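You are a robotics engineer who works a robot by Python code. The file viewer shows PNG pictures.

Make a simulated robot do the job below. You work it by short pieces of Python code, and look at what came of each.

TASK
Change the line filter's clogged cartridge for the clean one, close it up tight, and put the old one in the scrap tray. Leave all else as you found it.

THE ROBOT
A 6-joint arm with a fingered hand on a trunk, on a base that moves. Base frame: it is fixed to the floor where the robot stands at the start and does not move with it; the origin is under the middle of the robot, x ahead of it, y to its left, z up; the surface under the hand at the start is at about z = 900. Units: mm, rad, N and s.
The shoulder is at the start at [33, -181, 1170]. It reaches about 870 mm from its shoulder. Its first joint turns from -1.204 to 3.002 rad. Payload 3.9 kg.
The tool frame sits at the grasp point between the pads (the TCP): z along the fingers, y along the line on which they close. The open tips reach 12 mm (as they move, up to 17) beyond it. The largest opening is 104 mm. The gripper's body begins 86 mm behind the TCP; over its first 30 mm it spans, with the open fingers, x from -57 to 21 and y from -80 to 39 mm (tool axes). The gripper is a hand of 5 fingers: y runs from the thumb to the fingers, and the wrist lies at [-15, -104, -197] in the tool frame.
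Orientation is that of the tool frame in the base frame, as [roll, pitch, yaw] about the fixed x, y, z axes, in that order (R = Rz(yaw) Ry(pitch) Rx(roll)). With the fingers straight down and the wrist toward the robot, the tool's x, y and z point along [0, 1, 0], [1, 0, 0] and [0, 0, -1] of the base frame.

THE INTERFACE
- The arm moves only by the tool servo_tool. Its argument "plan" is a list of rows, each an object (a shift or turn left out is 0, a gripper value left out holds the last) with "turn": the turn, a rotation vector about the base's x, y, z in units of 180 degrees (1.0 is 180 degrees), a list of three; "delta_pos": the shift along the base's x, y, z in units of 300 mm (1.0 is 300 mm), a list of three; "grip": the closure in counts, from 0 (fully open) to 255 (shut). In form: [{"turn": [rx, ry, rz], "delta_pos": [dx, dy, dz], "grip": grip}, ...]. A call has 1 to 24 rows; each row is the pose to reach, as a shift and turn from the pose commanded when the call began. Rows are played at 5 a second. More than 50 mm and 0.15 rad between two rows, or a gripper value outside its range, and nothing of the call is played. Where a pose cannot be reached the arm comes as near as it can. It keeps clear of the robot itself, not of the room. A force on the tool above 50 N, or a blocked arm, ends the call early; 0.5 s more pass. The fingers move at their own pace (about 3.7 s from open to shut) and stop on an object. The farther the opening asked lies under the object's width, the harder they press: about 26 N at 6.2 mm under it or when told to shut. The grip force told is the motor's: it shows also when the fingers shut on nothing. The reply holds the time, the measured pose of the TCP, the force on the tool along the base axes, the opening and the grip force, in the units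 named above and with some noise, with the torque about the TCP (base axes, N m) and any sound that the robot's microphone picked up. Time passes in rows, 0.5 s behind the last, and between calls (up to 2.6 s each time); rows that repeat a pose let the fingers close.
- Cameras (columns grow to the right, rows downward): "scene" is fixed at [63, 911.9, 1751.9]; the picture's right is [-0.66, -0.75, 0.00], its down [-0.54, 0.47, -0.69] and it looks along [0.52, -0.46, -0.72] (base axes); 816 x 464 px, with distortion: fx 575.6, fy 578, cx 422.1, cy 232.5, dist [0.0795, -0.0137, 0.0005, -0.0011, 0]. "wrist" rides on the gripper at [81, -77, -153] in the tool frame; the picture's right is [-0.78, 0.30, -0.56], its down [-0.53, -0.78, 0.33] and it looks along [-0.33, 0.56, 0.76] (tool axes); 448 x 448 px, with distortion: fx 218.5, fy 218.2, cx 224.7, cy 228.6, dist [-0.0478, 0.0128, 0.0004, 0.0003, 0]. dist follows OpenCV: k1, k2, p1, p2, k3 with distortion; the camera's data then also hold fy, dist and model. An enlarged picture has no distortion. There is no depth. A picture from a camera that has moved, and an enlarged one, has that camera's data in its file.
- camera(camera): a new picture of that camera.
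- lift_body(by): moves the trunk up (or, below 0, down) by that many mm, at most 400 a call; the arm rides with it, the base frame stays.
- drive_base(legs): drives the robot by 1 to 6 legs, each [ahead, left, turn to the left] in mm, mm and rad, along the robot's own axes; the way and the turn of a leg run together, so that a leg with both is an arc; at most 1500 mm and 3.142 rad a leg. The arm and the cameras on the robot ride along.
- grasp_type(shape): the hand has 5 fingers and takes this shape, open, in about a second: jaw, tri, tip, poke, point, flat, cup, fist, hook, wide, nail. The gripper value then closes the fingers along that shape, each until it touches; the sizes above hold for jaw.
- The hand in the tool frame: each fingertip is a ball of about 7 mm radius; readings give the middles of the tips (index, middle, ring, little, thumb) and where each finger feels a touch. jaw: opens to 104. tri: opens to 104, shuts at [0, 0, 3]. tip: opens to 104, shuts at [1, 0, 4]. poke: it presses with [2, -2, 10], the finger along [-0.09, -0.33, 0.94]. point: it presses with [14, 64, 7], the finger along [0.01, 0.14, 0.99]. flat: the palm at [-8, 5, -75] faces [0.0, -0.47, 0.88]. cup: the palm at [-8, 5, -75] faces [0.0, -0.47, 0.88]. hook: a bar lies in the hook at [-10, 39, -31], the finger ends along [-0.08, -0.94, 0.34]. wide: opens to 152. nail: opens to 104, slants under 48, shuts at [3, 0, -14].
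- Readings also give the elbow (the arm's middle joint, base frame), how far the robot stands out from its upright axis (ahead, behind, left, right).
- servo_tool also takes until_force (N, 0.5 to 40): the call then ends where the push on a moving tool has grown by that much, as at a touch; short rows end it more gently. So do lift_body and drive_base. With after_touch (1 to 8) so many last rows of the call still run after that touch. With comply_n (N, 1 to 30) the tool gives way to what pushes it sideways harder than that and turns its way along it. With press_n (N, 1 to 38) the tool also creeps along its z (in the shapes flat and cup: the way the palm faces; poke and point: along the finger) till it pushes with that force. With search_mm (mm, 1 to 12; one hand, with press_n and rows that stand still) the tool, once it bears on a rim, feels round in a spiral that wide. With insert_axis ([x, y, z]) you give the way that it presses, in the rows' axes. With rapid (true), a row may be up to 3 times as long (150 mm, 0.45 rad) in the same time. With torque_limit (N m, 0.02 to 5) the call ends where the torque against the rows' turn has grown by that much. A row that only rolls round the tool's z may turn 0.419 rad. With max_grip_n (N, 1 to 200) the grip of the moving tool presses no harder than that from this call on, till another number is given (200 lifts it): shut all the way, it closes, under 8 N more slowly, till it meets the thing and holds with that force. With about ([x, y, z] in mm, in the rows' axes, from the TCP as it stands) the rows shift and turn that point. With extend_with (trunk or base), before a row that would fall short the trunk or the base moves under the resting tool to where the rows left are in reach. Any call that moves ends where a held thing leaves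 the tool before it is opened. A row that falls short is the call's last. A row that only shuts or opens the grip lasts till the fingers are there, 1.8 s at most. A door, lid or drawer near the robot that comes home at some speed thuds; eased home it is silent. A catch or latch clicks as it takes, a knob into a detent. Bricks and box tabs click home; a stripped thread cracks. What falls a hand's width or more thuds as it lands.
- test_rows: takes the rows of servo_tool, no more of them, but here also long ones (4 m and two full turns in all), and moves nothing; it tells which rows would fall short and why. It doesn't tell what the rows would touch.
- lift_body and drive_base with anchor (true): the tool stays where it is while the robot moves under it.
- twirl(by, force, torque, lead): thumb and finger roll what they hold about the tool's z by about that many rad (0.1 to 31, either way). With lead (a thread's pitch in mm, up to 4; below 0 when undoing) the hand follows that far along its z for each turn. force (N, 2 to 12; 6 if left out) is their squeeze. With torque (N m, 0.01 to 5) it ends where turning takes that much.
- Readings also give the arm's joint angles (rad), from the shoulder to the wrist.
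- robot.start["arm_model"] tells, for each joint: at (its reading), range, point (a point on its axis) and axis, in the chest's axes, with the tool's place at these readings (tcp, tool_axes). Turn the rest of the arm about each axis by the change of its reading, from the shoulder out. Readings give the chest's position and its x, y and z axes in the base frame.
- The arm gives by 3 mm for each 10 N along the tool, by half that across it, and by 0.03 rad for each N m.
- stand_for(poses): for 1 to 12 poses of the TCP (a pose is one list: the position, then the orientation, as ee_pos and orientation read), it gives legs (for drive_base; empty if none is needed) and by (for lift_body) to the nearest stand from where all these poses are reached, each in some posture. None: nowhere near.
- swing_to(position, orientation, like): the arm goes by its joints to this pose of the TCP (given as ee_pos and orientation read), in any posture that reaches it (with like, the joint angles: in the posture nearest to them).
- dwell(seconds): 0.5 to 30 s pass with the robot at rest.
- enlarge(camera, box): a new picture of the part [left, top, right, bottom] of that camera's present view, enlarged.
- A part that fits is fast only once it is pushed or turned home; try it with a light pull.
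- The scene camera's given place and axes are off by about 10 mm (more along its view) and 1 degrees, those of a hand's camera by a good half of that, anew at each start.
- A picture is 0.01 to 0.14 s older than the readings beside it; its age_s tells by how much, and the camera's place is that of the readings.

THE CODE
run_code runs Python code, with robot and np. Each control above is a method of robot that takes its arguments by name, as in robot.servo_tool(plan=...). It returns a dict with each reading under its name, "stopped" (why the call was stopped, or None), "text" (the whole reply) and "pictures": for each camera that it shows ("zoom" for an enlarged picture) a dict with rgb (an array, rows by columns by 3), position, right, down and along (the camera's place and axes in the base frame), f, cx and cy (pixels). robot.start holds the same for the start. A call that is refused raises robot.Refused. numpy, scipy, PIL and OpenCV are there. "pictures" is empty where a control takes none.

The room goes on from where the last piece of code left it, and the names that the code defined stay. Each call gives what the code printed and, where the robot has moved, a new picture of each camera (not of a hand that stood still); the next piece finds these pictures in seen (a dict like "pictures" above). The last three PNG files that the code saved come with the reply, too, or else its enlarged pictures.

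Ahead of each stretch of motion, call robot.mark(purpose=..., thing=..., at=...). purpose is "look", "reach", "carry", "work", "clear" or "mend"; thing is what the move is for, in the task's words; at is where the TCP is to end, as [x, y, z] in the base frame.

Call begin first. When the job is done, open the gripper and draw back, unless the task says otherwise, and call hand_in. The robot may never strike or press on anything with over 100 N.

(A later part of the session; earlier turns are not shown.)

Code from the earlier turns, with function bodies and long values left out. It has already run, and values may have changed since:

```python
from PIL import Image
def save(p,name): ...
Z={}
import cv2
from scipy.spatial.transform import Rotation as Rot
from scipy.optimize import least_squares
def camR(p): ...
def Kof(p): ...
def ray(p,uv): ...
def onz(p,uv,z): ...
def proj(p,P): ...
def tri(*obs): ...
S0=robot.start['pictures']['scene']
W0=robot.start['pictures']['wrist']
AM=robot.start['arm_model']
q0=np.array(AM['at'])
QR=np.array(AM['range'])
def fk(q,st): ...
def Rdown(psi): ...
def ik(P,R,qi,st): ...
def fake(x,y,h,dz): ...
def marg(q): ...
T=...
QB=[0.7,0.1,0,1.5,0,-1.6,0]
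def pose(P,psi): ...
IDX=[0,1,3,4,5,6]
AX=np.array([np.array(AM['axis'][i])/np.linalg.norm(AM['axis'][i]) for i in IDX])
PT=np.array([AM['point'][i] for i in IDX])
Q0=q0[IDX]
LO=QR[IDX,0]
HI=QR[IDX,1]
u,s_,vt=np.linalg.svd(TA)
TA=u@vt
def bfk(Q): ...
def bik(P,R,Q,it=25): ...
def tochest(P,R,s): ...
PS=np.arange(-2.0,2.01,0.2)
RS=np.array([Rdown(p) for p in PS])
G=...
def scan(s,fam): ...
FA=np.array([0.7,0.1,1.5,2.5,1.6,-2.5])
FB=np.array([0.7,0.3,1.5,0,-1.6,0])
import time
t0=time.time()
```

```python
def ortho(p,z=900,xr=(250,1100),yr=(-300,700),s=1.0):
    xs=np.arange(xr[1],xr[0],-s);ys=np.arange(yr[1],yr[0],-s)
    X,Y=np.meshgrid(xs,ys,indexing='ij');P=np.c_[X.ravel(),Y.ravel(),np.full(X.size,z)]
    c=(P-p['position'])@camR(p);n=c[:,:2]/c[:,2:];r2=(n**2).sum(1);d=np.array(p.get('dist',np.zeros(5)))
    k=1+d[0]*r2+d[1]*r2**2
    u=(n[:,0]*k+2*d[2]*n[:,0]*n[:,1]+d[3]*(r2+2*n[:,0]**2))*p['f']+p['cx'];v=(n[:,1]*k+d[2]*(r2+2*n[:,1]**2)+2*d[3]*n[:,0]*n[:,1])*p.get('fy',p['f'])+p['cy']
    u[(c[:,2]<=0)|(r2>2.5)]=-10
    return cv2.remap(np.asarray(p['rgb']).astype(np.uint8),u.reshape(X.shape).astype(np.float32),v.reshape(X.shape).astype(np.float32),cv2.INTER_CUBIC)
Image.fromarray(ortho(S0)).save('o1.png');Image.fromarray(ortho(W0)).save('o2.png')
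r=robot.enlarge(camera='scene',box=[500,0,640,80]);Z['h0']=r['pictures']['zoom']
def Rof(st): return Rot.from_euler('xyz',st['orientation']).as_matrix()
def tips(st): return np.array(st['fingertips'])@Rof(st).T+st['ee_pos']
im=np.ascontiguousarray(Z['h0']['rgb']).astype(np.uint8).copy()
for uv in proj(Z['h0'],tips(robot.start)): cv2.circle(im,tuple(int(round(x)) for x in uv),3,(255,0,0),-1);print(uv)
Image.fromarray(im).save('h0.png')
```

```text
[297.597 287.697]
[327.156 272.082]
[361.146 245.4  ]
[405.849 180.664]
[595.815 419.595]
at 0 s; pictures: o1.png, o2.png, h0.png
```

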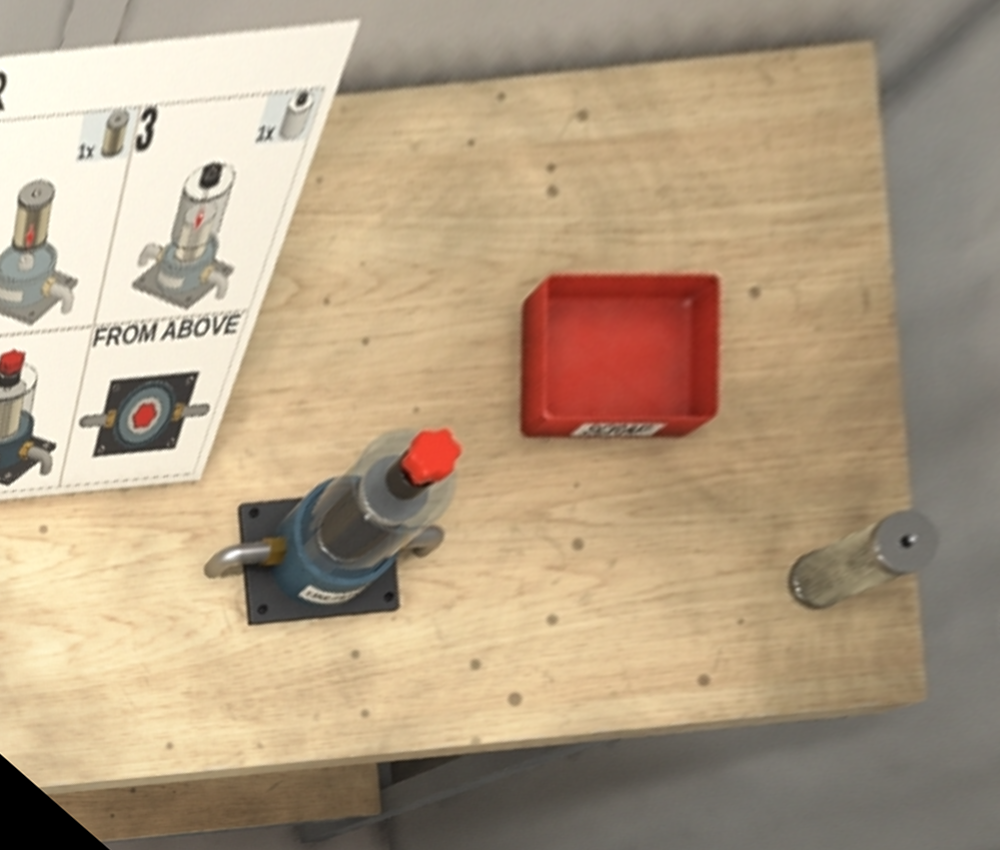

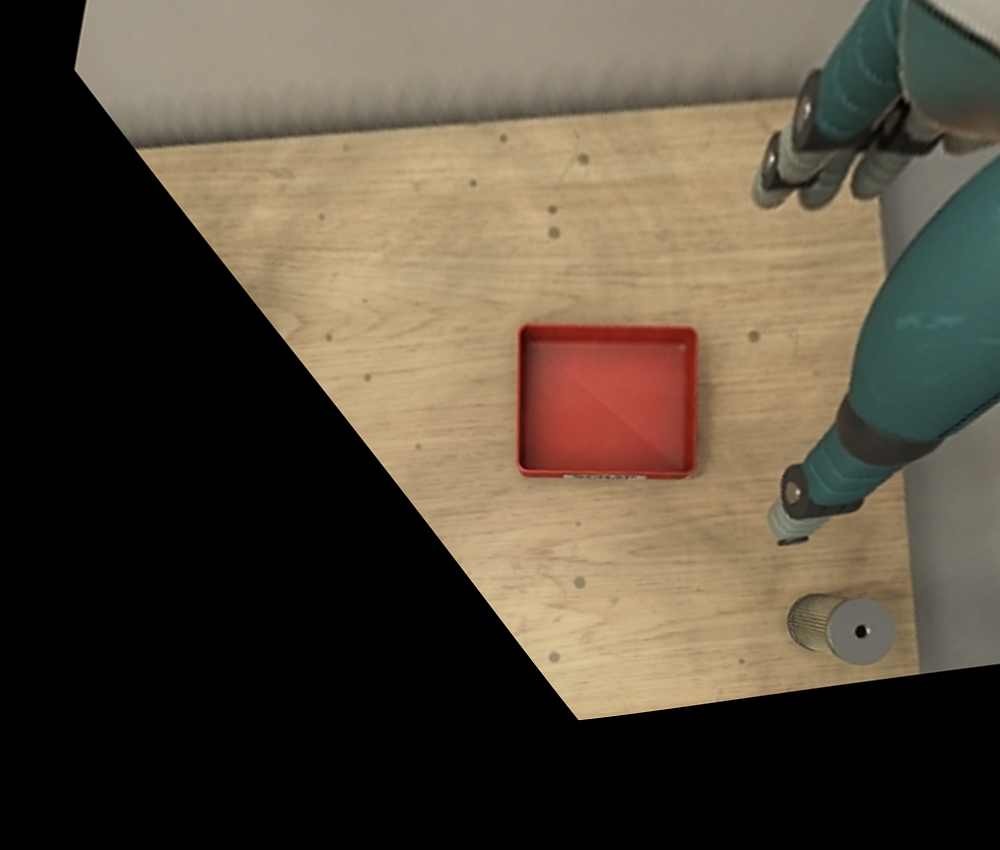

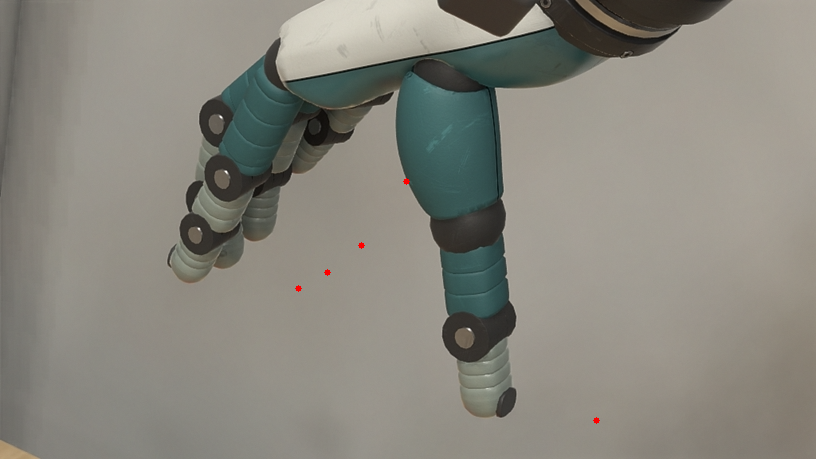

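```python
def o2w(c,r): return np.array([1100-r,700-c,900.])
kn=[((501,97),(503,138)),((582,115),(584,159)),((471,142),(473,183)),((551,168),(552,210)),((552,190),(554,232)),((754,293),(754,336)),((327,301),(329,337)),((365,341),(367,377)),((416,410),(418,446)),((577,544),(579,582)),((552,620),(554,657)),((740,621),(741,661)),((319,179),(322,216))]
KN=[(proj(S0,o2w(*a))[0],proj(W0,o2w(*b))[0]) for a,b in kn]
def adjS(p,x):
    q=dict(p);R=Rot.from_rotvec(x[3:6]).as_matrix()@camR(p);q['position']=np.array(p['position'])+x[:3];q['right'],q['down'],q['along']=R.T;return q
tp=tips(robot.start)
def f(x):
    s=adjS(S0,x);r=[(proj(s,onz(W0,b,900))[0]-a) for a,b in KN]
    h=adjS(Z['h0'],x);r+=[(proj(h,tp[0])[0]-[190,261])/3,(proj(h,tp[4])[0]-[485,394])/3]
    return np.r_[np.ravel(r),x[:3]/10,x[3:]/0.017]
sol=least_squares(f,np.zeros(6));XS=sol.x;print(XS,sol.fun.round(1))
zf=adjS(Z['filt'],XS)
c=[onz(zf,uv,906) for uv in [(234,300),(402,424),(578,262)]];print(c,(c[0]+c[2])/2)
for z in range(1030,1070,10): print(onz(zf,(426,82),z))
for uv in [(478,69),(703,177),(40,334),(435,463),(390,285),(192,443)]: print(uv,onz(adjS(S0,XS),uv,900))
G=dict(filt=[[505,378,985],[505,378,1165]],new=[[478,-118,940],[478,-118,1010]],tray=[[690,100,950],[690,100,1020]],park=[[450,200,908],[450,200,1100]])
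PS=np.arange(-1.2,1.21,0.2);RS=np.array([Rdown(p) for p in PS])
res=[]
for y in [250,300,350,400,450,500]:
  for x in [-50,-80,-110,-140,-170]:
    for h in [0,0.15,0.3,0.45,0.6,0.75]:
        for dz in [130,175]:
            m,p=scan(fake(x,y,h,dz),FB);res.append((round(m.min(),2),x,y,h,dz,m,p))
res.sort(key=lambda r:-r[0])
for r in res[:20]:print(r)
```

```text
[-22.481  -4.757  29.286   0.017   0.015  -0.011] [-0.1  0.3  0.4  0.4  0.1  0.7 -0.2  0.5  0.2  0.4 -0.7 -0.2 -0.1  0.9 -0.3  0.7 -0.6  0.4 -1.  -0.  -1.5 -0.1 -1.6 -0.3  0.3  0.8  2.6 -0.6  0.  -1.4 -2.2
 -0.5  2.9  1.   0.9 -0.6]
[array([559.191, 459.494, 906.   ]), array([440.776, 448.82 , 906.   ]), array([452.237, 301.336, 906.   ])] [505.714 380.415 906.   ]
[ 525.62   356.324 1030.   ]
[ 519.162  363.657 1040.   ]
[ 512.704  370.989 1050.   ]
[ 506.247  378.322 1060.   ]
(478, 69) [1003.533 -165.965  900.   ]
(703, 177) [ 350.856 -216.169  900.   ]
(40, 334) [ 915.236 1019.688  900.   ]
(435, 463) [283.333 665.124 900.   ]
(390, 285) [586.849 501.667 900.   ]
(192, 443) [557.93  919.328 900.   ]
(np.float64(0.18), -110, 250, 0.45, 175, array([0.176, 0.57 , 0.423, 0.334]), array([ 0.6,  1.2, -0. ,  1. ]))
(np.float64(0.18), -110, 300, 0.45, 175, array([0.177, 0.626, 0.41 , 0.458]), array([-0. ,  1.2, -0. ,  1.2]))
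(np.float64(0.14), -140, 300, 0.6, 175, array([0.142, 0.291, 0.275, 0.253]), array([ 1. ,  1.2, -0. , -0. ]))
(np.float64(0.13), -140, 250, 0.45, 130, array([0.186, 0.669, 0.133, 0.215]), array([ 0.4,  1.2, -0. ,  1. ]))
(np.float64(0.12), -110, 250, 0.45, 130, array([0.124, 0.225, 0.568, 0.249]), array([ 0.4, -1.2, -0. ,  1.2]))
(np.float64(0.12), -80, 400, 0.3, 175, array([0.123, 0.702, 0.338, 0.506]), array([-0.2,  0.6, -0.2,  1.2]))
(np.float64(0.11), -110, 250, 0.3, 130, array([0.105, 0.936, 0.25 , 0.113]), array([ 1. ,  0.8, -0. , -0.4]))
(np.float64(0.11), -110, 350, 0.45, 175, array([0.112, 0.451, 0.343, 0.493]), array([-0.2,  1. , -0.2,  1.2]))
(np.float64(0.1), -110, 300, 0.3, 130, array([0.099, 0.884, 0.24 , 0.115]), array([ 0.6,  0.8, -0. ,  1. ]))
(np.float64(0.1), -110, 300, 0.45, 130, array([0.098, 0.26 , 0.561, 0.445]), array([-0.2,  1.2, -0. ,  1.2]))
(np.float64(0.1), -110, 350, 0.3, 130, array([0.103, 0.934, 0.161, 0.285]), array([-0. ,  0.6, -0.2,  1. ]))
(np.float64(0.09), -80, 250, 0.3, 175, array([0.095, 0.888, 0.472, 0.153]), array([ 1.,  1., -0., -0.]))
(np.float64(0.09), -80, 350, 0.3, 175, array([0.092, 0.828, 0.428, 0.408]), array([ 0.4,  0.8, -0. ,  1.2]))
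(np.float64(0.08), -80, 300, 0.3, 175, array([0.085, 0.808, 0.475, 0.224]), array([ 0.6,  1. , -0. ,  1. ]))
(np.float64(0.08), -140, 300, 0.45, 130, array([0.144, 0.722, 0.078, 0.427]), array([-0.2,  1. , -0.2,  1. ]))
(np.float64(0.08), -80, 350, 0.45, 175, array([0.076, 0.478, 0.67 , 0.116]), array([-0.2,  1.2, -0. , -0. ]))
(np.float64(0.06), -50, 400, 0.3, 175, array([0.061, 0.505, 0.656, 0.393]), array([-0. ,  0.8, -0.2,  1.2]))
(np.float64(0.06), -50, 450, 0.15, 175, array([0.061, 1.01 , 0.254, 0.462]), array([-0. , -0.2, -0.2,  1. ]))
(np.float64(0.06), -80, 450, 0.3, 175, array([0.064, 0.668, 0.103, 0.591]), array([-0.4, -1.2, -0.4,  1.2]))
(np.float64(0.04), -80, 250, 0.3, 130, array([0.039, 0.789, 0.604, 0.079]), array([ 0.8,  1. , -0. , -0.2]))
at 0 s; pictures: none, as the robot has not moved
```

```python
robot.mark(purpose='reach',thing="line filter's knob",at=[505,380,1200])
st=robot.lift_body(by=175);print(st['text'])
```

```text
time: 2.8
ee_pos: [591.4, 51.9, 1406.6]
orientation: [3.083, 0.003, 1.556]
ft_force: [-0.6, 0.2, -0.1]
torque: [-0.05, 0.0, 0.01]
width: 103.5
grasp_force: 0.0
shape: jaw
fingertips: [[5.7, 57.8, 2.8], [-11.1, 59.1, 3.7], [-27.5, 59.0, -0.2], [-43.1, 56.9, -18.8], [0.0, -58.4, 2.1]]
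joint angles: [1.47, -0.349, 0.0, 1.203, 2.857, 1.984, -3.002]
elbow: [321.2, -69.6, 1347.5]
trunk travel left (down, up): [-452.0, 5.0]
robot x, y, heading: [-1.7, -1.3, -0.002]
stands out: [665.0, 284.0, 284.0, 284.0]
chest position: [-28.5, -1.3, 1349.1]
chest axes: [[1.0, 0.0, -0.0022], [0.0, 1.0, 0.0008], [0.0022, -0.0008, 1.0]]
the hand was carried 18.0 mm aside
at 3 s; pictures: scene, wrist
```

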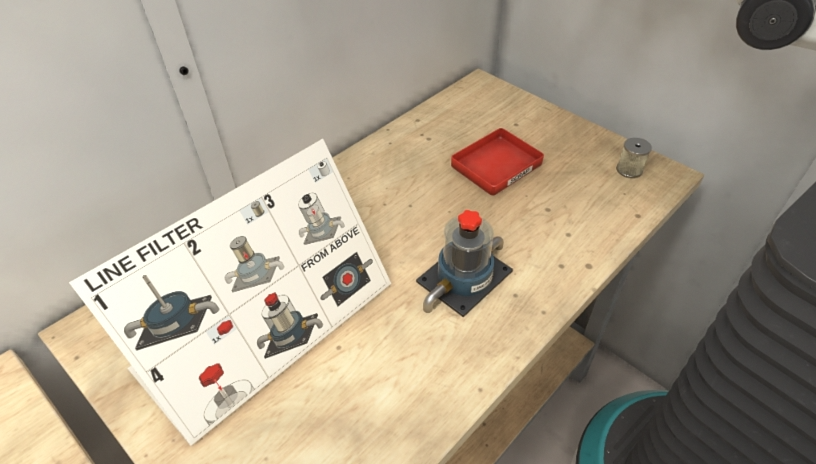

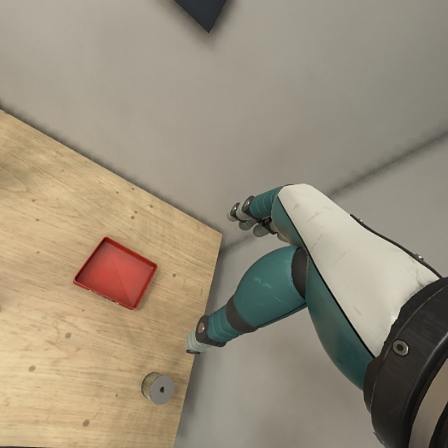

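```python
LOG=[(robot.start,W0),(st,seen['wrist'])]
st1=st
Z['wc1']=robot.enlarge(camera='wrist',box=[120,350,195,425])['pictures']['zoom']
o,v=ray(seen['wrist'],(209,32));print([ (o+v*t).round() for t in (300,400,500,600)])
def fake(x,y,h,dz=0):
    Rz=Rot.from_euler('z',h).as_matrix()
    return {'chest position':Rz@np.array(st1['chest position'])+[x,y,dz],'chest axes':(Rz@np.array(st1['chest axes']).T).T}
G=dict(filt=[[505,380,990],[505,380,1180]],new=[[478,-118,940],[478,-118,1010]],tray=[[680,100,945],[680,100,1020]],park=[[450,200,908],[450,200,1100]])
res=[]
for y in [200,250,300,350,400,450,500]:
  for x in [-30,-50,-70,-90,-110,-130]:
    for h in [0.1,0.2,0.3,0.4,0.5,0.6]:
            m,p=scan(fake(x,y,h),FB);res.append((round(m.min(),2),x,y,h,m,p))
res.sort(key=lambda r:-r[0])
for r in res[:14]:print(r)
T=dict(knob=[505,380,1055],hi=[505,380,1180],old=[505,380,1000],new=[478,-118,940],newhi=[478,-118,1020],tray=[680,100,945],trayhi=[680,100,1050],park=[450,200,906],park2=[540,215,1000],mid=[500,200,1170])
for (x,y,h) in [(-90,300,0.45),(-80,350,0.4),(-60,400,0.3)]:
    s=fake(x,y,h);print('---',x,y,h)
    for n,P in T.items():
        out=[]
        for psi in np.arange(-0.8,1.21,0.2):
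            q,e=ik(np.array(P),Rdown(psi),[0.7,0.4,0,1.2,0,-1.4,0],s)
            out.append('%5.2f'%marg(q) if e<.002 else '  x  ')
            if abs(psi-0.0)<.01: qq=q
        print('%6s'%n,' '.join(out),qq)
print(np.arange(-0.8,1.21,0.2))
```

```text
[array([ 790.,  181., 1462.]), array([ 884.,  195., 1431.]), array([ 978.,  210., 1400.]), array([1072.,  225., 1370.])]
(np.float64(0.23), -130, 200, 0.6, array([0.281, 0.23 , 0.238, 0.398]), array([ 0.4, -1.2, -0. ,  1.2]))
(np.float64(0.22), -110, 200, 0.5, array([0.251, 0.608, 0.289, 0.222]), array([ 0.8,  1.2, -0. ,  1. ]))
(np.float64(0.22), -110, 250, 0.5, array([0.22 , 0.591, 0.34 , 0.391]), array([ 0.4,  1.2, -0. ,  1. ]))
(np.float64(0.21), -90, 200, 0.5, array([0.207, 0.272, 0.537, 0.216]), array([ 0.8, -1. ,  0.2,  1.2]))
(np.float64(0.18), -90, 200, 0.4, array([0.187, 0.911, 0.322, 0.184]), array([1.2, 1. , 0.2, 0.2]))
(np.float64(0.18), -90, 250, 0.5, array([0.182, 0.339, 0.569, 0.422]), array([ 0.4, -1.2, -0. ,  1.2]))
(np.float64(0.17), -70, 200, 0.5, array([0.166, 0.376, 0.713, 0.212]), array([ 0.8, -1. ,  0.2,  1.2]))
(np.float64(0.17), -90, 250, 0.4, array([0.172, 0.792, 0.375, 0.204]), array([ 0.8,  1. , -0. ,  1. ]))
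(np.float64(0.17), -110, 300, 0.5, array([0.173, 0.537, 0.33 , 0.513]), array([-0. ,  1.2, -0. ,  1.2]))
(np.float64(0.16), -90, 300, 0.4, array([0.163, 0.797, 0.377, 0.392]), array([ 0.4,  1. , -0. ,  1. ]))
(np.float64(0.15), -90, 350, 0.4, array([0.151, 0.602, 0.319, 0.521]), array([-0.2,  0.8, -0.2,  1.2]))
(np.float64(0.14), -70, 200, 0.4, array([0.137, 0.855, 0.554, 0.165]), array([1.2, 1.2, 0.2, 0.2]))
(np.float64(0.14), -130, 300, 0.6, array([0.138, 0.367, 0.249, 0.296]), array([-0. ,  1.2, -0. ,  0.2]))
(np.float64(0.13), -50, 200, 0.5, array([0.13 , 0.141, 0.696, 0.208]), array([ 0.8, -1.2,  0.4,  1.2]))
--- -90 300 0.45
  knob  0.10  0.10  0.11  0.13  0.16  0.20  0.26  0.32  0.36  0.32  0.28 [ 0.578 -0.242  0.     1.571 -0.507 -1.554  0.372]
    hi  0.05  0.09  0.10  0.12  0.15  0.16  0.13  0.10  0.08  0.06  0.03 [ 0.827 -0.25   0.     1.611 -0.527 -1.828  0.286]
   old  0.11  0.11  0.12  0.14  0.17  0.22  0.27  0.33  0.39  0.44  0.41 [ 0.498 -0.229  0.     1.504 -0.499 -1.418  0.426]
   new  0.27   x     x     x     x     x     x    0.19  0.68  0.87  0.70 [-0.831  1.493  0.     1.507  0.534 -0.249  1.303]
 newhi   x     x     x     x     x     x     x     x     x     x    0.69 [-0.469  1.508  0.     1.519  1.163 -0.622  0.638]
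  tray  0.25  0.52  0.65  0.72  0.75  0.71  0.59   x     x     x     x   [ 0.769  0.442  0.     0.781  0.21  -0.961  0.172]
trayhi  0.64  0.67  0.70  0.73  0.75  0.76  0.75  0.72  0.49   x     x   [ 0.808  0.496  0.     1.043  0.232 -1.26   0.193]
  park  0.40  0.42  0.47  0.52  0.59  0.64  0.63  0.63  0.66  0.70  0.71 [ 0.023  0.189  0.     1.847 -0.109 -1.295  0.501]
 park2  0.33  0.39  0.44  0.49  0.52  0.55  0.58  0.59  0.58  0.55  0.48 [ 0.381  0.241  0.     1.691 -0.029 -1.484  0.421]
   mid -0.08 -0.06 -0.04 -0.03 -0.01  0.04  0.11  0.20  0.26  0.27  0.23 [ 0.614  0.322  0.     2.     0.063 -2.017  0.39 ]
--- -80 350 0.4
  knob  0.11  0.11  0.12  0.15  0.19  0.24  0.31  0.34  0.31  0.28  0.24 [ 0.526 -0.211  0.     1.683 -0.447 -1.594  0.296]
    hi  0.04  0.10  0.12  0.14  0.13  0.10  0.07  0.04  0.02  0.01 -0.01 [ 0.787 -0.218  0.     1.721 -0.475 -1.881  0.213]
   old  0.12  0.12  0.14  0.16  0.20  0.25  0.31  0.38  0.44  0.42  0.37 [ 0.44  -0.199  0.     1.617 -0.436 -1.451  0.345]
   new  0.26   x     x     x     x     x    0.48  0.77  0.91  0.74  0.48 [-0.836  1.524  0.     1.444  0.799 -0.167  1.028]
 newhi   x     x     x     x     x     x     x     x     x    0.75  0.51 [-0.482  1.555  0.     1.397  1.474 -0.546  0.317]
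  tray  0.32  0.54  0.66  0.71  0.72  0.66  0.45   x     x     x     x   [ 0.782  0.47   0.     0.753  0.281 -0.947  0.077]
trayhi  0.65  0.68  0.72  0.74  0.76  0.76  0.75  0.68   x     x     x   [ 0.812  0.528  0.     1.024  0.296 -1.246  0.121]
  park  0.46  0.50  0.55  0.62  0.63  0.61  0.60  0.62  0.65  0.71  0.74 [-0.034  0.294  0.     1.888  0.002 -1.268  0.499]
 park2  0.33  0.39  0.44  0.49  0.53  0.57  0.60  0.62  0.60  0.56  0.47 [ 0.337  0.32   0.     1.739  0.072 -1.477  0.403]
   mid -0.10 -0.08 -0.06 -0.04  0.01  0.10  0.22  0.32  0.36  0.35  0.28 [ 0.559  0.46   0.     2.056  0.245 -1.997  0.45 ]
--- -60 400 0.3
  knob  0.05  0.06  0.08  0.11  0.16  0.22  0.29  0.30  0.26  0.23  0.19 [ 0.481 -0.245  0.     1.768 -0.421 -1.611  0.186]
    hi  0.05  0.05  0.07  0.10  0.10  0.06  0.02 -0.01 -0.03 -0.04 -0.06 [ 0.755 -0.253  0.     1.805 -0.458 -1.912  0.115]
   old  0.07  0.08  0.10  0.13  0.17  0.23  0.29  0.36  0.41  0.36  0.31 [ 0.391 -0.23   0.     1.703 -0.404 -1.464  0.231]
   new  0.10  0.15  0.17  0.66  0.69  0.82  1.00  0.99  0.74   x     x   [-0.465  1.355  0.     1.426  1.234 -0.447  0.288]
 newhi   x     x     x     x     x     x     x    0.76  0.78  0.49   x   [-0.467  1.575  0.     1.39   1.592 -0.514  0.144]
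  tray  0.33  0.53  0.63  0.67  0.66  0.55   x     x     x     x     x   [ 0.836  0.44   0.     0.69   0.316 -0.93  -0.044]
trayhi  0.69  0.71  0.74  0.76  0.77  0.77  0.75  0.50   x     x     x   [ 0.855  0.492  0.     0.981  0.318 -1.235  0.02 ]
  park  0.47  0.51  0.57  0.63  0.61  0.59  0.60  0.62  0.67  0.73  0.68 [-0.051  0.329  0.     1.907  0.084 -1.243  0.419]
 park2  0.36  0.41  0.46  0.50  0.54  0.57  0.59  0.60  0.57  0.51  0.42 [ 0.329  0.32   0.     1.762  0.128 -1.47   0.321]
   mid -0.09 -0.07 -0.06 -0.03  0.03  0.13  0.24  0.32  0.34 -0.30  0.22 [ 0.547  0.488  0.     2.078  0.336 -1.977  0.417]
[-0.8 -0.6 -0.4 -0.2 -0.   0.2  0.4  0.6  0.8  1.   1.2]
at 3 s; pictures: 017_zoom.png
```

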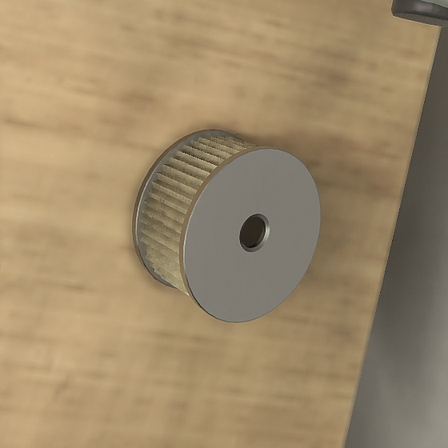

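```python
def smin(Q):
    p,r,A,Pp=bfk(Q);J=np.concatenate([np.cross(A,p[:,None]-Pp)/300,A],2);return np.linalg.svd(J,compute_uv=False)[:,-1]
cands=[(x,y,h,ps) for x in [-50,-70,-90,-110] for y in [200,240,280,320,360,400] for h in [0.2,0.25,0.3,0.35,0.4,0.45,.5] for ps in [0.2,0.4,0.6]]
SS=[fake(*c[:3]) for c in cands]
way=[([505,380,1000],None),([505,380,1180],None),([470,220,1100],None),([450,200,906],None),([540,215,1000],None),([680,100,1000],0.0),([680,100,945],0.0),([680,100,1020],0.0),([478,-118,1020],None),([478,-118,940],None),([478,-118,1020],None),([505,300,1130],None)]
Q=np.tile(FB,(len(cands),1));M=np.full(len(cands),9.);SM=M.copy();ps=np.array([c[3] for c in cands])
for (a,pa),(b,pb) in zip(way[:-1],way[1:]):
    for t in np.linspace(0,1,5):
        P=np.array(a)*(1-t)+np.array(b)*t;psi=(ps if pa is None else ps*0+pa)*(1-t)+(ps if pb is None else ps*0+pb)*t
        pr=[tochest(P,Rdown(p),s) for p,s in zip(psi,SS)]
        Q,e=bik(np.array([x[0] for x in pr]),np.array([x[1] for x in pr]),Q,15)
        m=np.minimum(Q-LO,HI-Q).min(1);m[e>.003]=-9;M=np.minimum(M,m);SM=np.minimum(SM,smin(Q))
o=np.argsort(-np.minimum(M,SM*1.5))
for i in o[:20]:print(cands[i],M[i].round(3),SM[i].round(3))
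```

```text
(-70, 320, 0.25, 0.6) 0.075 0.123
(-90, 280, 0.3, 0.6) 0.083 0.049
(-70, 360, 0.25, 0.6) 0.054 0.1
(-50, 400, 0.2, 0.4) 0.031 0.083
(-90, 280, 0.3, 0.4) 0.029 0.019
(-50, 360, 0.2, 0.6) 0.023 0.142
(-70, 320, 0.2, 0.6) 0.017 0.057
(-70, 320, 0.25, 0.4) 0.014 0.059
(-50, 360, 0.2, 0.4) 0.011 0.099
(-90, 240, 0.3, 0.6) 0.009 0.043
(-50, 400, 0.2, 0.6) -0.004 0.13
(-70, 280, 0.25, 0.6) -0.013 0.129
(-50, 320, 0.2, 0.6) -0.025 0.139
(-90, 240, 0.3, 0.4) -0.04 0.043
(-70, 320, 0.2, 0.4) -0.041 0.057
(-70, 280, 0.2, 0.6) -0.066 0.083
(-70, 280, 0.25, 0.4) -0.068 0.082
(-90, 240, 0.3, 0.2) -0.08 0.043
(-70, 240, 0.25, 0.6) -0.086 0.148
(-50, 320, 0.2, 0.4) -0.088 0.094
at 3 s; pictures: none, as the robot has not moved
```

```python
robot.mark(purpose='reach',thing="line filter's knob",at=[505,380,1200])
st=robot.drive_base(legs=[[-26,344,0.28]]);print(st['text'])
```

```text
time: 5.8
ee_pos: [480.1, 544.7, 1406.5]
orientation: [3.084, 0.001, 1.83]
ft_force: [0.4, 0.4, 0.3]
torque: [0.02, 0.0, -0.01]
width: 103.5
grasp_force: 0.0
shape: jaw
fingertips: [[5.7, 57.8, 2.8], [-11.1, 59.1, 3.7], [-27.5, 59.0, -0.2], [-43.1, 56.9, -18.8], [0.0, -58.4, 2.1]]
joint angles: [1.473, -0.349, 0.0, 1.199, 2.859, 1.986, -3.0]
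elbow: [257.7, 354.9, 1351.4]
trunk travel left (down, up): [-451.0, 6.0]
robot x, y, heading: [-72.0, 334.6, 0.276]
stands out: [664.0, 290.0, 284.0, 284.0]
chest position: [-99.3, 327.6, 1348.8]
chest axes: [[0.963, 0.2696, -0.0018], [-0.2696, 0.963, 0.0], [0.0018, 0.0005, 1.0]]
at 6 s; pictures: scene, wrist
```

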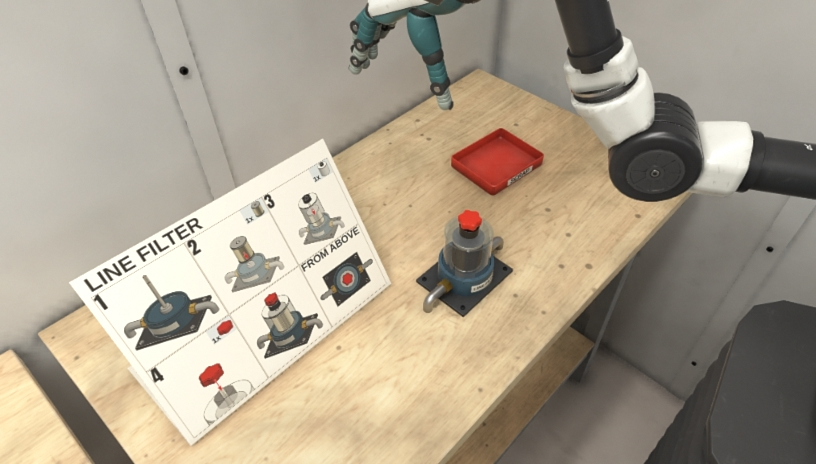

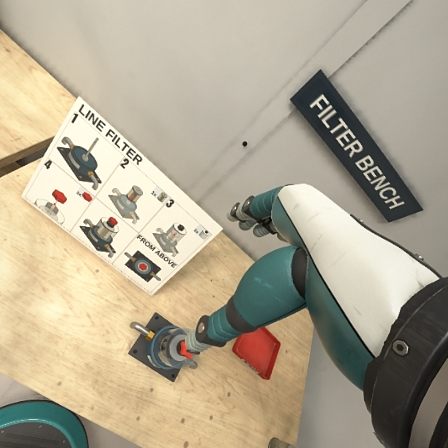

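```python
st2=st;LOG.append((st,seen['wrist']));W2=seen['wrist']
def zoom(n,c,b,show=True):
    Z[n]=robot.enlarge(camera=c,box=[int(round(x)) for x in b])['pictures']['zoom']
    if show: save(Z[n],n+'.png')
    return Z[n]
zoom('wf2','wrist',[120,300,210,390]);zoom('h2','scene',[330,0,480,120]);zoom('wcard2','wrist',[15,90,230,305])
sA=adjS(S0,XS)
print('card top',tri((sA,(325,139)),(W2,(223,227))),tri((sA,(70,281)),(W2,(80,96))))
qn=np.array(st['joint angles'])
for P in [[505,380,1200],[505,380,1160]]:
    q,e=ik(np.array(P),Rdown(0.5),[0.7,0.1,0,1.5,0,-1.6,0],st);print(q,e,marg(q))
for t in np.linspace(0,1,11): print(fk(qn*(1-t)+q*t,st)[0].round())
```

```text
card top (array([ 711.112,  522.409, 1190.123]), [np.float64(2.1526181313333375), np.float64(2.1526181313333743)]) (array([ 700.705,  929.547, 1170.692]), [np.float64(3.2148204582523188), np.float64(3.2148204582520465)])
[ 0.869 -0.283  0.     1.686 -0.148 -1.919 -0.167] 0.0 0.08804931247705028
[ 0.778 -0.286  0.     1.696 -0.152 -1.838 -0.181] 0.0 0.11552372996662552
[ 479.  546. 1410.]
[ 579.  517. 1443.]
[ 638.  471. 1502.]
[ 650.  439. 1568.]
[ 630.  444. 1614.]
[ 604.  483. 1617.]
[ 590.  531. 1566.]
[ 590.  555. 1468.]
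[ 589.  532. 1349.]
[ 564.  466. 1238.]
[ 505.  380. 1160.]
at 6 s; pictures: wf2.png, h2.png, wcard2.png
```

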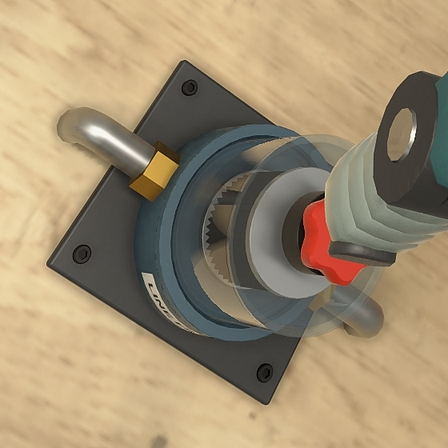

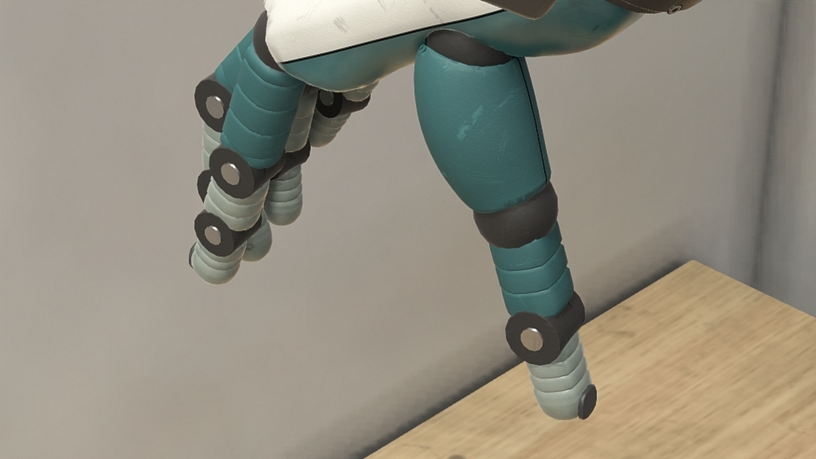

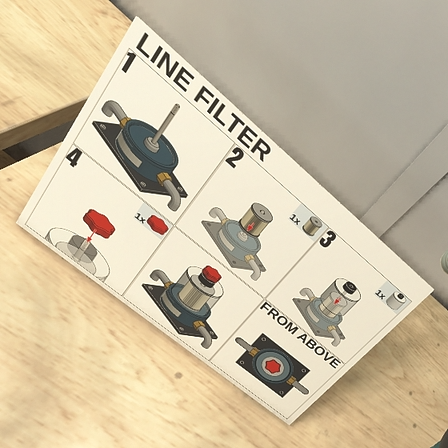

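```python
PSI=0.5
P=[503,378,1170]
q,e=ik(np.array(P),Rdown(PSI),[0.7,0.1,0,1.5,0,-1.6,0],st)
robot.mark(purpose='reach',thing="line filter's knob",at=P)
try:
    st=robot.swing_to(position=P,orientation=[np.pi,0,np.pi/2+PSI],like=[float(x) for x in q]);print(st['text'])
except robot.Refused as ex: print('refused',ex)
```

```text
refused it found no way there; nothing moved
at 6 s; pictures: scene, wrist
```

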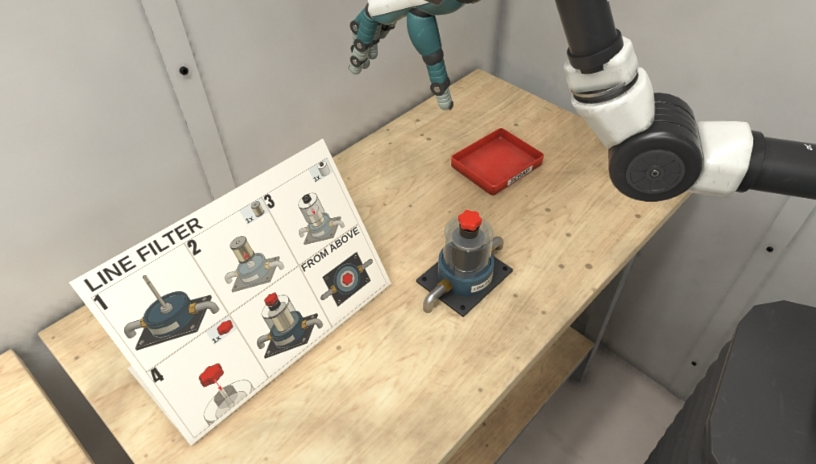

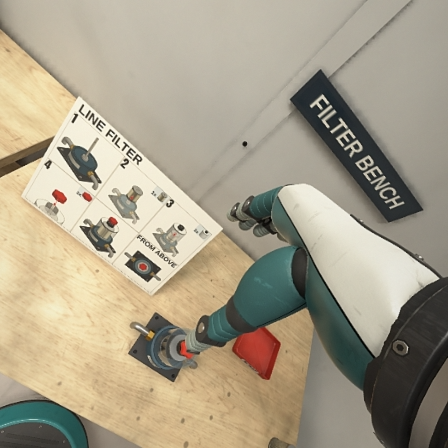

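```python
from scipy.optimize import minimize
qa=qn[IDX];qb=q[IDX];ts=np.linspace(0,1,15)[:,None]
def segd(p):
    a,b=p[0],p[-1];t=np.clip((p-a)@(b-a)/((b-a)@(b-a)+1e-9),0,1);return np.linalg.norm(p-a-t[:,None]*(b-a),axis=1).max()
def cost(m,v=False):
    c=0
    for a,b in [(qa,m),(m,qb)]:
        p,r,A,Pp=bfk(a*(1-ts)+b*ts);L=np.linalg.norm(np.diff(p,axis=0),axis=1).sum()
        rot=np.linalg.norm(Rot.from_matrix(r[1:]@r[:-1].transpose(0,2,1)).as_rotvec(),axis=1).sum()
        d=segd(p);sink=min(p[0,2],p[-1,2])-p[:,2].min()
        cd=np.linalg.norm(np.c_[p[:,0]-705,np.minimum(p[:,1]-520,0),p[:,2]-1185],axis=1).min()
        c+=L+60*rot+60*np.abs(a-b).max()+5*max(0,d-140)+10*max(0,sink-10)+5*max(0,190-cd)
        if v:print(L,rot,d,sink,cd);print(p.round()[::2])
    return c+3000*np.maximum(0,0.1-np.minimum(m-LO,HI-m)).sum()+3000*max(0,0.35-abs(m[4]))
best=None;rng=np.random.default_rng(0)
for k in range(8):
    s=minimize(cost,(qa+qb)/2+rng.normal(0,.5,6),method='Powell',options=dict(maxfev=1500))
    print(round(s.fun),s.x)
    if best is None or s.fun<best.fun:best=s
qm=best.x;cost(qm,True)
```

```text
1218 [ 0.406 -0.301  1.808  1.406 -0.35  -2.439]
1266 [ 0.942 -0.145  1.212  1.463 -0.35  -1.615]
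1285 [ 1.02  -0.166  1.101  1.504 -0.35  -1.628]
1198 [ 0.619 -0.301  1.487  1.761 -0.35  -2.112]
1207 [ 0.743 -0.301  1.493  1.966  0.35  -1.935]
1207 [ 0.7   -0.267  1.439  1.675 -0.35  -2.006]
1205 [ 0.644 -0.301  1.438  1.175  0.35  -1.316]
1207 [ 0.759 -0.301  1.34   1.223  0.35  -1.398]
343.6229466902213 2.038448586069216 139.9999997598155 0.0 1218.4664436900887
[[615.  54.  63.]
 [691.  28.  47.]
 [746.  -5.  40.]
 [778. -31.  40.]
 [789. -41.  40.]
 [782. -29.  30.]
 [760.   4.   3.]
 [724.  49. -48.]]
339.26726371775993 2.283049846435218 69.55184719143406 1.6859507337809418 1307.6814082553178
[[ 724.   49.  -48.]
 [ 708.   75.  -44.]
 [ 695.   88.  -65.]
 [ 686.   80.  -99.]
 [ 677.   49. -135.]
 [ 661.   -0. -163.]
 [ 634.  -59. -178.]
 [ 594. -114. -178.]]
at 6 s; pictures: none, as the robot has not moved
```

```python
Cc=np.array(st['chest axes']).T;cc=np.array(st['chest position'])
HP=np.array([[6,70,5],[-50,65,-10],[0,-68,5],[81,-77,-153],[0,0,-100],[-15,-104,-197]])
def cost(m,v=False):
    c=0
    for a,b in [(qa,m),(m,qb)]:
        p,r,A,Pp=bfk(a*(1-ts)+b*ts);p=p@Cc.T+cc;r=Cc@r;L=np.linalg.norm(np.diff(p,axis=0),axis=1).sum()
        rot=np.linalg.norm(Rot.from_matrix(r[1:]@r[:-1].transpose(0,2,1)).as_rotvec(),axis=1).sum()
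        d=segd(p);sink=min(p[0,2],p[-1,2])-p[:,2].min()
        H=(np.einsum('nij,kj->nki',r,HP)+p[:,None]).reshape(-1,3)
        cd=np.linalg.norm(np.c_[H[:,0]-705,np.minimum(H[:,1]-520,0),np.maximum(0,H[:,2]-1185)],axis=1).min()
        c+=L+60*rot+60*np.abs(a-b).max()+5*max(0,d-140)+10*max(0,sink-10)+5*max(0,140-cd)
        if v:print(L,rot,d,sink,cd);print(p.round()[::2]);print('elbow',(Pp[:,2]@Cc.T+cc).round()[::7])
    return c+3000*np.maximum(0,0.1-np.minimum(m-LO,HI-m)).sum()+3000*max(0,0.4-abs(m[4]))
best=None
for k in range(8):
    s=minimize(cost,(qa+qb)/2+rng.normal(0,.5,6),method='Powell',options=dict(maxfev=1500))
    if best is None or s.fun<best.fun:best=s
qm=best.x;print(qm,cost(qm,True))
```

```text
459.4145729580893 2.7281660378941783 139.99999992752646 0.0 225.30934426092415
[[ 479.  546. 1410.]
 [ 572.  510. 1406.]
 [ 628.  449. 1420.]
 [ 642.  391. 1444.]
 [ 622.  357. 1466.]
 [ 589.  356. 1467.]
 [ 559.  377. 1435.]
 [ 535.  394. 1363.]]
elbow [[ 255.  357. 1349.]
 [ 217.  339. 1188.]
 [ 105.  299. 1071.]]
275.3031725569934 1.9996753575522903 81.62264186686585 0.0 136.00534711208837
[[ 535.  394. 1363.]
 [ 546.  430. 1336.]
 [ 554.  452. 1301.]
 [ 557.  459. 1263.]
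 [ 554.  451. 1227.]
 [ 544.  432. 1197.]
 [ 527.  406. 1178.]
 [ 503.  378. 1170.]]
elbow [[ 105.  299. 1071.]
 [ 155.  311. 1105.]
 [ 199.  320. 1149.]]
[ 0.403 -0.301  2.08   0.83  -0.401 -1.67 ] 1270.96596678648
at 6 s; pictures: none, as the robot has not moved
```

```python
q7=np.zeros(7);q7[IDX]=qm;pm,rm,_=fk(q7,st)
robot.mark(purpose='reach',thing="line filter's knob",at=P)
try:
    st=robot.swing_to(position=[float(x) for x in pm],orientation=[float(x) for x in Rot.from_matrix(rm).as_euler('xyz')],like=[float(x) for x in q7]);print(st['text'])
    st=robot.swing_to(position=P,orientation=[np.pi,0,np.pi/2+PSI],like=[float(x) for x in q]);print(st['text'])
    st=robot.grasp_type(shape='tip');print(st['text'])
except robot.Refused as ex: print('refused',ex)
```

```text
refused it found no way there; nothing moved
at 6 s; pictures: scene, wrist
```

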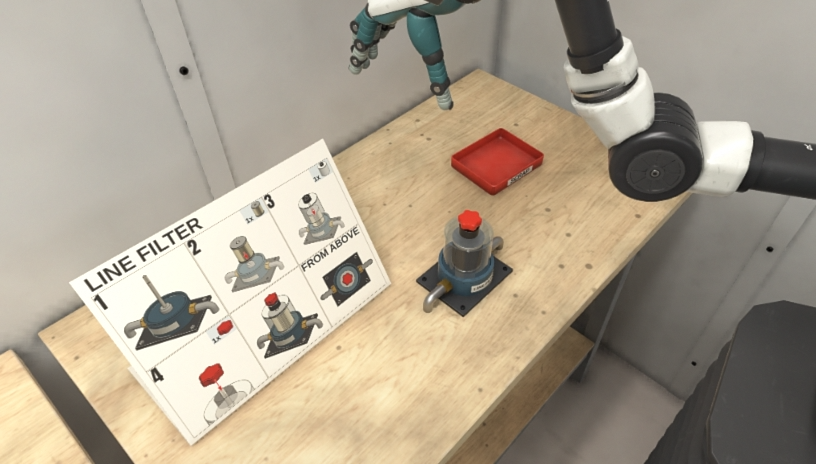

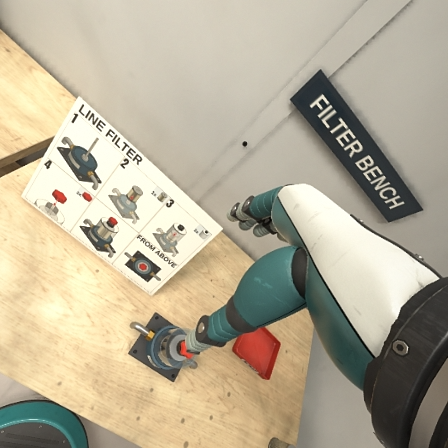

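```python
for n,Pp in T.items():
    for psi in [0.1,0.5,0.9]:
        r=robot.stand_for(poses=[pose(Pp,psi)]);qq,e=ik(np.array(Pp),Rdown(psi),[0.7,0.4,0,1.2,0,-1.4,0],st)
        print(n,psi,r['text'].replace('\n',' '),qq,fk(qq,st)[2][3].round())
print(robot.stand_for(poses=[[float(x) for x in pm]+[float(x) for x in Rot.from_matrix(rm).as_euler('xyz')]])['text'])
```

```text
knob 0.1 legs: [[0.0, 75.0, 0.0]] by: 0.0 [ 0.558 -0.383  0.     1.59  -0.486 -1.508  0.138] [ 133.  334. 1105.]
knob 0.5 legs: [] by: -100.0 [ 0.574 -0.275  0.     1.652 -0.138 -1.593 -0.201] [ 152.  303. 1098.]
knob 0.9 legs: [] by: 0.0 [ 0.624 -0.153  0.     1.627  0.211 -1.698 -0.485] [ 179.  270. 1102.]
hi 0.1 legs: [[0.0, 75.0, 0.0]] by: 0.0 [ 0.81  -0.397  0.     1.629 -0.507 -1.794  0.092] [ 184.  352. 1161.]
hi 0.5 legs: [] by: 0.0 [ 0.823 -0.285  0.     1.693 -0.151 -1.88  -0.175] [ 204.  322. 1156.]
hi 0.9 legs: [] by: 0.0 [ 0.86  -0.158  0.     1.675  0.229 -1.964 -0.386] [ 229.  286. 1159.]
old 0.1 legs: [[0.0, 75.0, 0.0]] by: 0.0 [ 0.477 -0.362  0.     1.525 -0.47  -1.37   0.177] [ 116.  322. 1089.]
old 0.5 legs: [[0.0, 75.0, 0.0]] by: 0.0 [ 0.493 -0.259  0.     1.587 -0.121 -1.449 -0.203] [ 134.  293. 1082.]
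old 0.9 legs: [] by: 0.0 [ 0.549 -0.144  0.     1.56   0.217 -1.561 -0.526] [ 162.  263. 1086.]
new 0.1 legs: [[0.0, -75.0, 0.0]] by: 0.0 [-0.194  1.133  0.     1.524  1.024 -0.719  0.193] [  68. -124. 1207.]
new 0.5 legs: [[0.0, -75.0, 0.0]] by: 0.0 [-0.021  1.121  0.     1.344  1.469 -0.881 -0.57 ] [  91. -116. 1206.]
new 0.9 legs: [[75.0, -75.0, 0.0]] by: 0.0 [ 0.303  1.005  0.     1.038  1.521 -1.277 -1.16 ] [ 139.  -83. 1190.]
newhi 0.1 legs: [[-75.0, -75.0, 0.0]] by: 0.0 [-0.409  1.518  0.     1.621  1.252 -0.565  0.392] [  94. -149. 1322.]
newhi 0.5 legs: [[-75.0, -75.0, 0.0]] by: -100.0 [-0.27   1.495  0.     1.491  1.808 -0.695 -0.476] [  95. -148. 1318.]
newhi 0.9 legs: [[0.0, -150.0, 0.0]] by: 0.0 [ 0.226  1.182  0.     1.229  1.665 -1.285 -0.998] [ 123. -116. 1234.]
tray 0.1 legs: [[75.0, -75.0, 0.0]] by: -100.0 [ 0.95   0.312  0.     0.547  0.253 -0.879 -0.121] [ 276.  140. 1191.]
tray 0.5 legs: [[75.0, -75.0, 0.0]] by: -200.0 [ 1.109  0.372  0.     0.296  0.593 -0.903 -0.758] [ 296.  126. 1239.]
tray 0.9 legs: [[75.0, -75.0, 0.0]] by: -300.0 [ 1.113  0.412  0.     0.325  0.761 -1.099 -1.176] [ 296.  113. 1243.]
trayhi 0.1 legs: [[75.0, -75.0, 0.0]] by: 0.0 [ 0.943  0.347  0.     0.891  0.243 -1.213 -0.053] [ 275.  128. 1191.]
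trayhi 0.5 legs: [[75.0, -75.0, 0.0]] by: -100.0 [ 1.077  0.403  0.     0.675  0.53  -1.23  -0.569] [ 292.  115. 1232.]
trayhi 0.9 legs: [[75.0, -150.0, 0.0]] by: -100.0 [ 1.284  0.429  0.     0.318  0.68  -1.271 -1.099] [ 308.  111. 1294.]
park 0.1 legs: [] by: 0.0 [ 0.083  0.091  0.     1.826 -0.027 -1.274  0.195] [  48.  150. 1024.]
park 0.5 legs: [] by: 0.0 [ 0.088  0.243  0.     1.839  0.358 -1.282 -0.156] [  63.  103. 1033.]
park 0.9 legs: [] by: 0.0 [ 0.148  0.362  0.     1.772  0.71  -1.349 -0.532] [  89.   71. 1048.]
park2 0.1 legs: [] by: 0.0 [ 0.443  0.106  0.     1.652  0.001 -1.458  0.159] [ 157.  175. 1065.]
park2 0.5 legs: [] by: 0.0 [ 0.457  0.232  0.     1.652  0.366 -1.472 -0.177] [ 168.  136. 1074.]
park2 0.9 legs: [] by: 0.0 [ 0.526  0.322  0.     1.553  0.684 -1.537 -0.543] [ 190.  112. 1093.]
mid 0.1 legs: [] by: 0.0 [ 0.673  0.161  0.     1.954  0.063 -1.988  0.159] [ 218.  174. 1113.]
mid 0.5 legs: [] by: 0.0 [ 0.658  0.348  0.     1.968  0.523 -1.945  0.016] [ 222.  113. 1122.]
mid 0.9 legs: [] by: 0.0 [ 0.69   0.476  0.     1.881  0.898 -1.906 -0.23 ] [ 229.   74. 1142.]
legs: []
by: -100.0
at 6 s; pictures: scene, wrist
```

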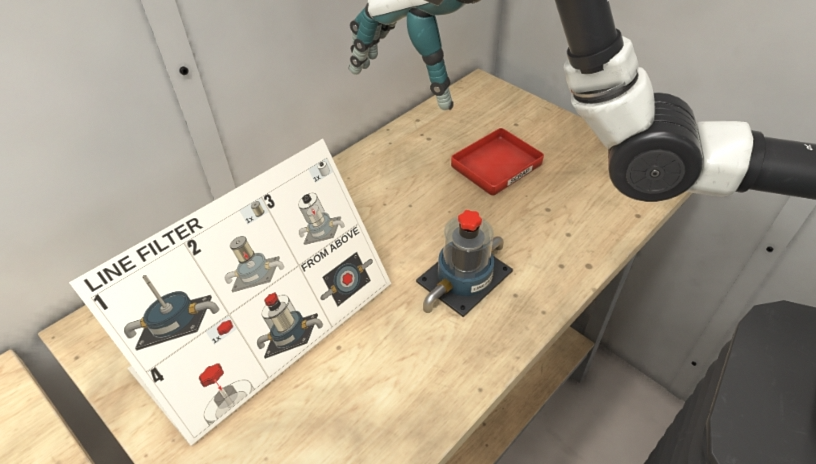

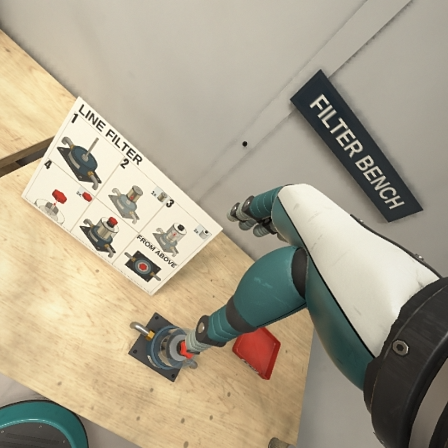

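```python
def trow(Pp,R,s=None):
    s=s or st
    return {'delta_pos':[float(x) for x in (np.array(Pp)-s['ee_pos'])/300],'turn':[float(x) for x in Rot.from_matrix(R@Rof(s).T).as_rotvec()/np.pi]}
for n in ['knob','old','hi','new','newhi','tray','trayhi']:
    for psi in ([0.5,0.7,0.9,1.1] if n in('knob','old','hi') else [-0.7,-0.3,0.1,0.5]):
        r=robot.test_rows(plan=[trow(T[n],Rdown(psi))]);t=r['text'].split('\n')[0];print(n,psi,t[t.find('rad;')+4:][:170])
```

```text
knob 0.5  the last pose is in reach with the trunk moved by -100.0 mm; with extend_with the robot looks for a place from which the rows are in reach)
knob 0.7  another posture of the arm reaches the last pose; with extend_with the robot looks for a place from which the rows are in reach)
knob 0.9  another posture of the arm reaches the last pose; with extend_with the robot looks for a place from which the rows are in reach)
knob 1.1  another posture of the arm reaches the last pose; with extend_with the robot looks for a place from which the rows are in reach)
old 0.5  the last pose is in reach with the trunk moved by -200.0 mm; with extend_with the robot looks for a place from which the rows are in reach)
old 0.7  another posture of the arm reaches the last pose; with extend_with the robot looks for a place from which the rows are in reach)
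old 0.9  another posture of the arm reaches the last pose; with extend_with the robot looks for a place from which the rows are in reach)
old 1.1  another posture of the arm reaches the last pose; with extend_with the robot looks for a place from which the rows are in reach)
hi 0.5  another posture of the arm reaches the last pose; with extend_with the robot looks for a place from which the rows are in reach)
hi 0.7  another posture of the arm reaches the last pose; with extend_with the robot looks for a place from which the rows are in reach)
hi 0.9  another posture of the arm reaches the last pose; with extend_with the robot looks for a place from which the rows are in reach)
hi 1.1  another posture of the arm reaches the last pose; with extend_with the robot looks for a place from which the rows are in reach)
new -0.7  another posture of the arm reaches the last pose; with extend_with the robot looks for a place from which the rows are in reach)
new -0.3  another posture of the arm reaches the last pose; with extend_with the robot looks for a place from which the rows are in reach)
new 0.1  another posture of the arm reaches the last pose; with extend_with the robot looks for a place from which the rows are in reach)
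new 0.5  another posture of the arm reaches the last pose; with extend_with the robot looks for a place from which the rows are in reach)
newhi -0.7  another posture of the arm reaches the last pose; with extend_with the robot looks for a place from which the rows are in reach)
newhi -0.3  the last pose is in reach with the trunk moved by -400.0 mm; with extend_with the robot looks for a place from which the rows are in reach)
newhi 0.1  the last pose is in reach with the trunk moved by -400.0 mm; with extend_with the robot looks for a place from which the rows are in reach)
newhi 0.5  another posture of the arm reaches the last pose; with extend_with the robot looks for a place from which the rows are in reach)
tray -0.7  another posture of the arm reaches the last pose; with extend_with the robot looks for a place from which the rows are in reach)
tray -0.3  another posture of the arm reaches the last pose; with extend_with the robot looks for a place from which the rows are in reach)
tray 0.1  another posture of the arm reaches the last pose; with extend_with the robot looks for a place from which the rows are in reach)
tray 0.5  the last pose is in reach with the trunk moved by -50.0 mm; with extend_with the robot looks for a place from which the rows are in reach)
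trayhi -0.7  another posture of the arm reaches the last pose; with extend_with the robot looks for a place from which the rows are in reach)
trayhi -0.3  another posture of the arm reaches the last pose; with extend_with the robot looks for a place from which the rows are in reach)
trayhi 0.1  another posture of the arm reaches the last pose; with extend_with the robot looks for a place from which the rows are in reach)
trayhi 0.5  another posture of the arm reaches the last pose; with extend_with the robot looks for a place from which the rows are in reach)
at 6 s; pictures: scene, wrist
```

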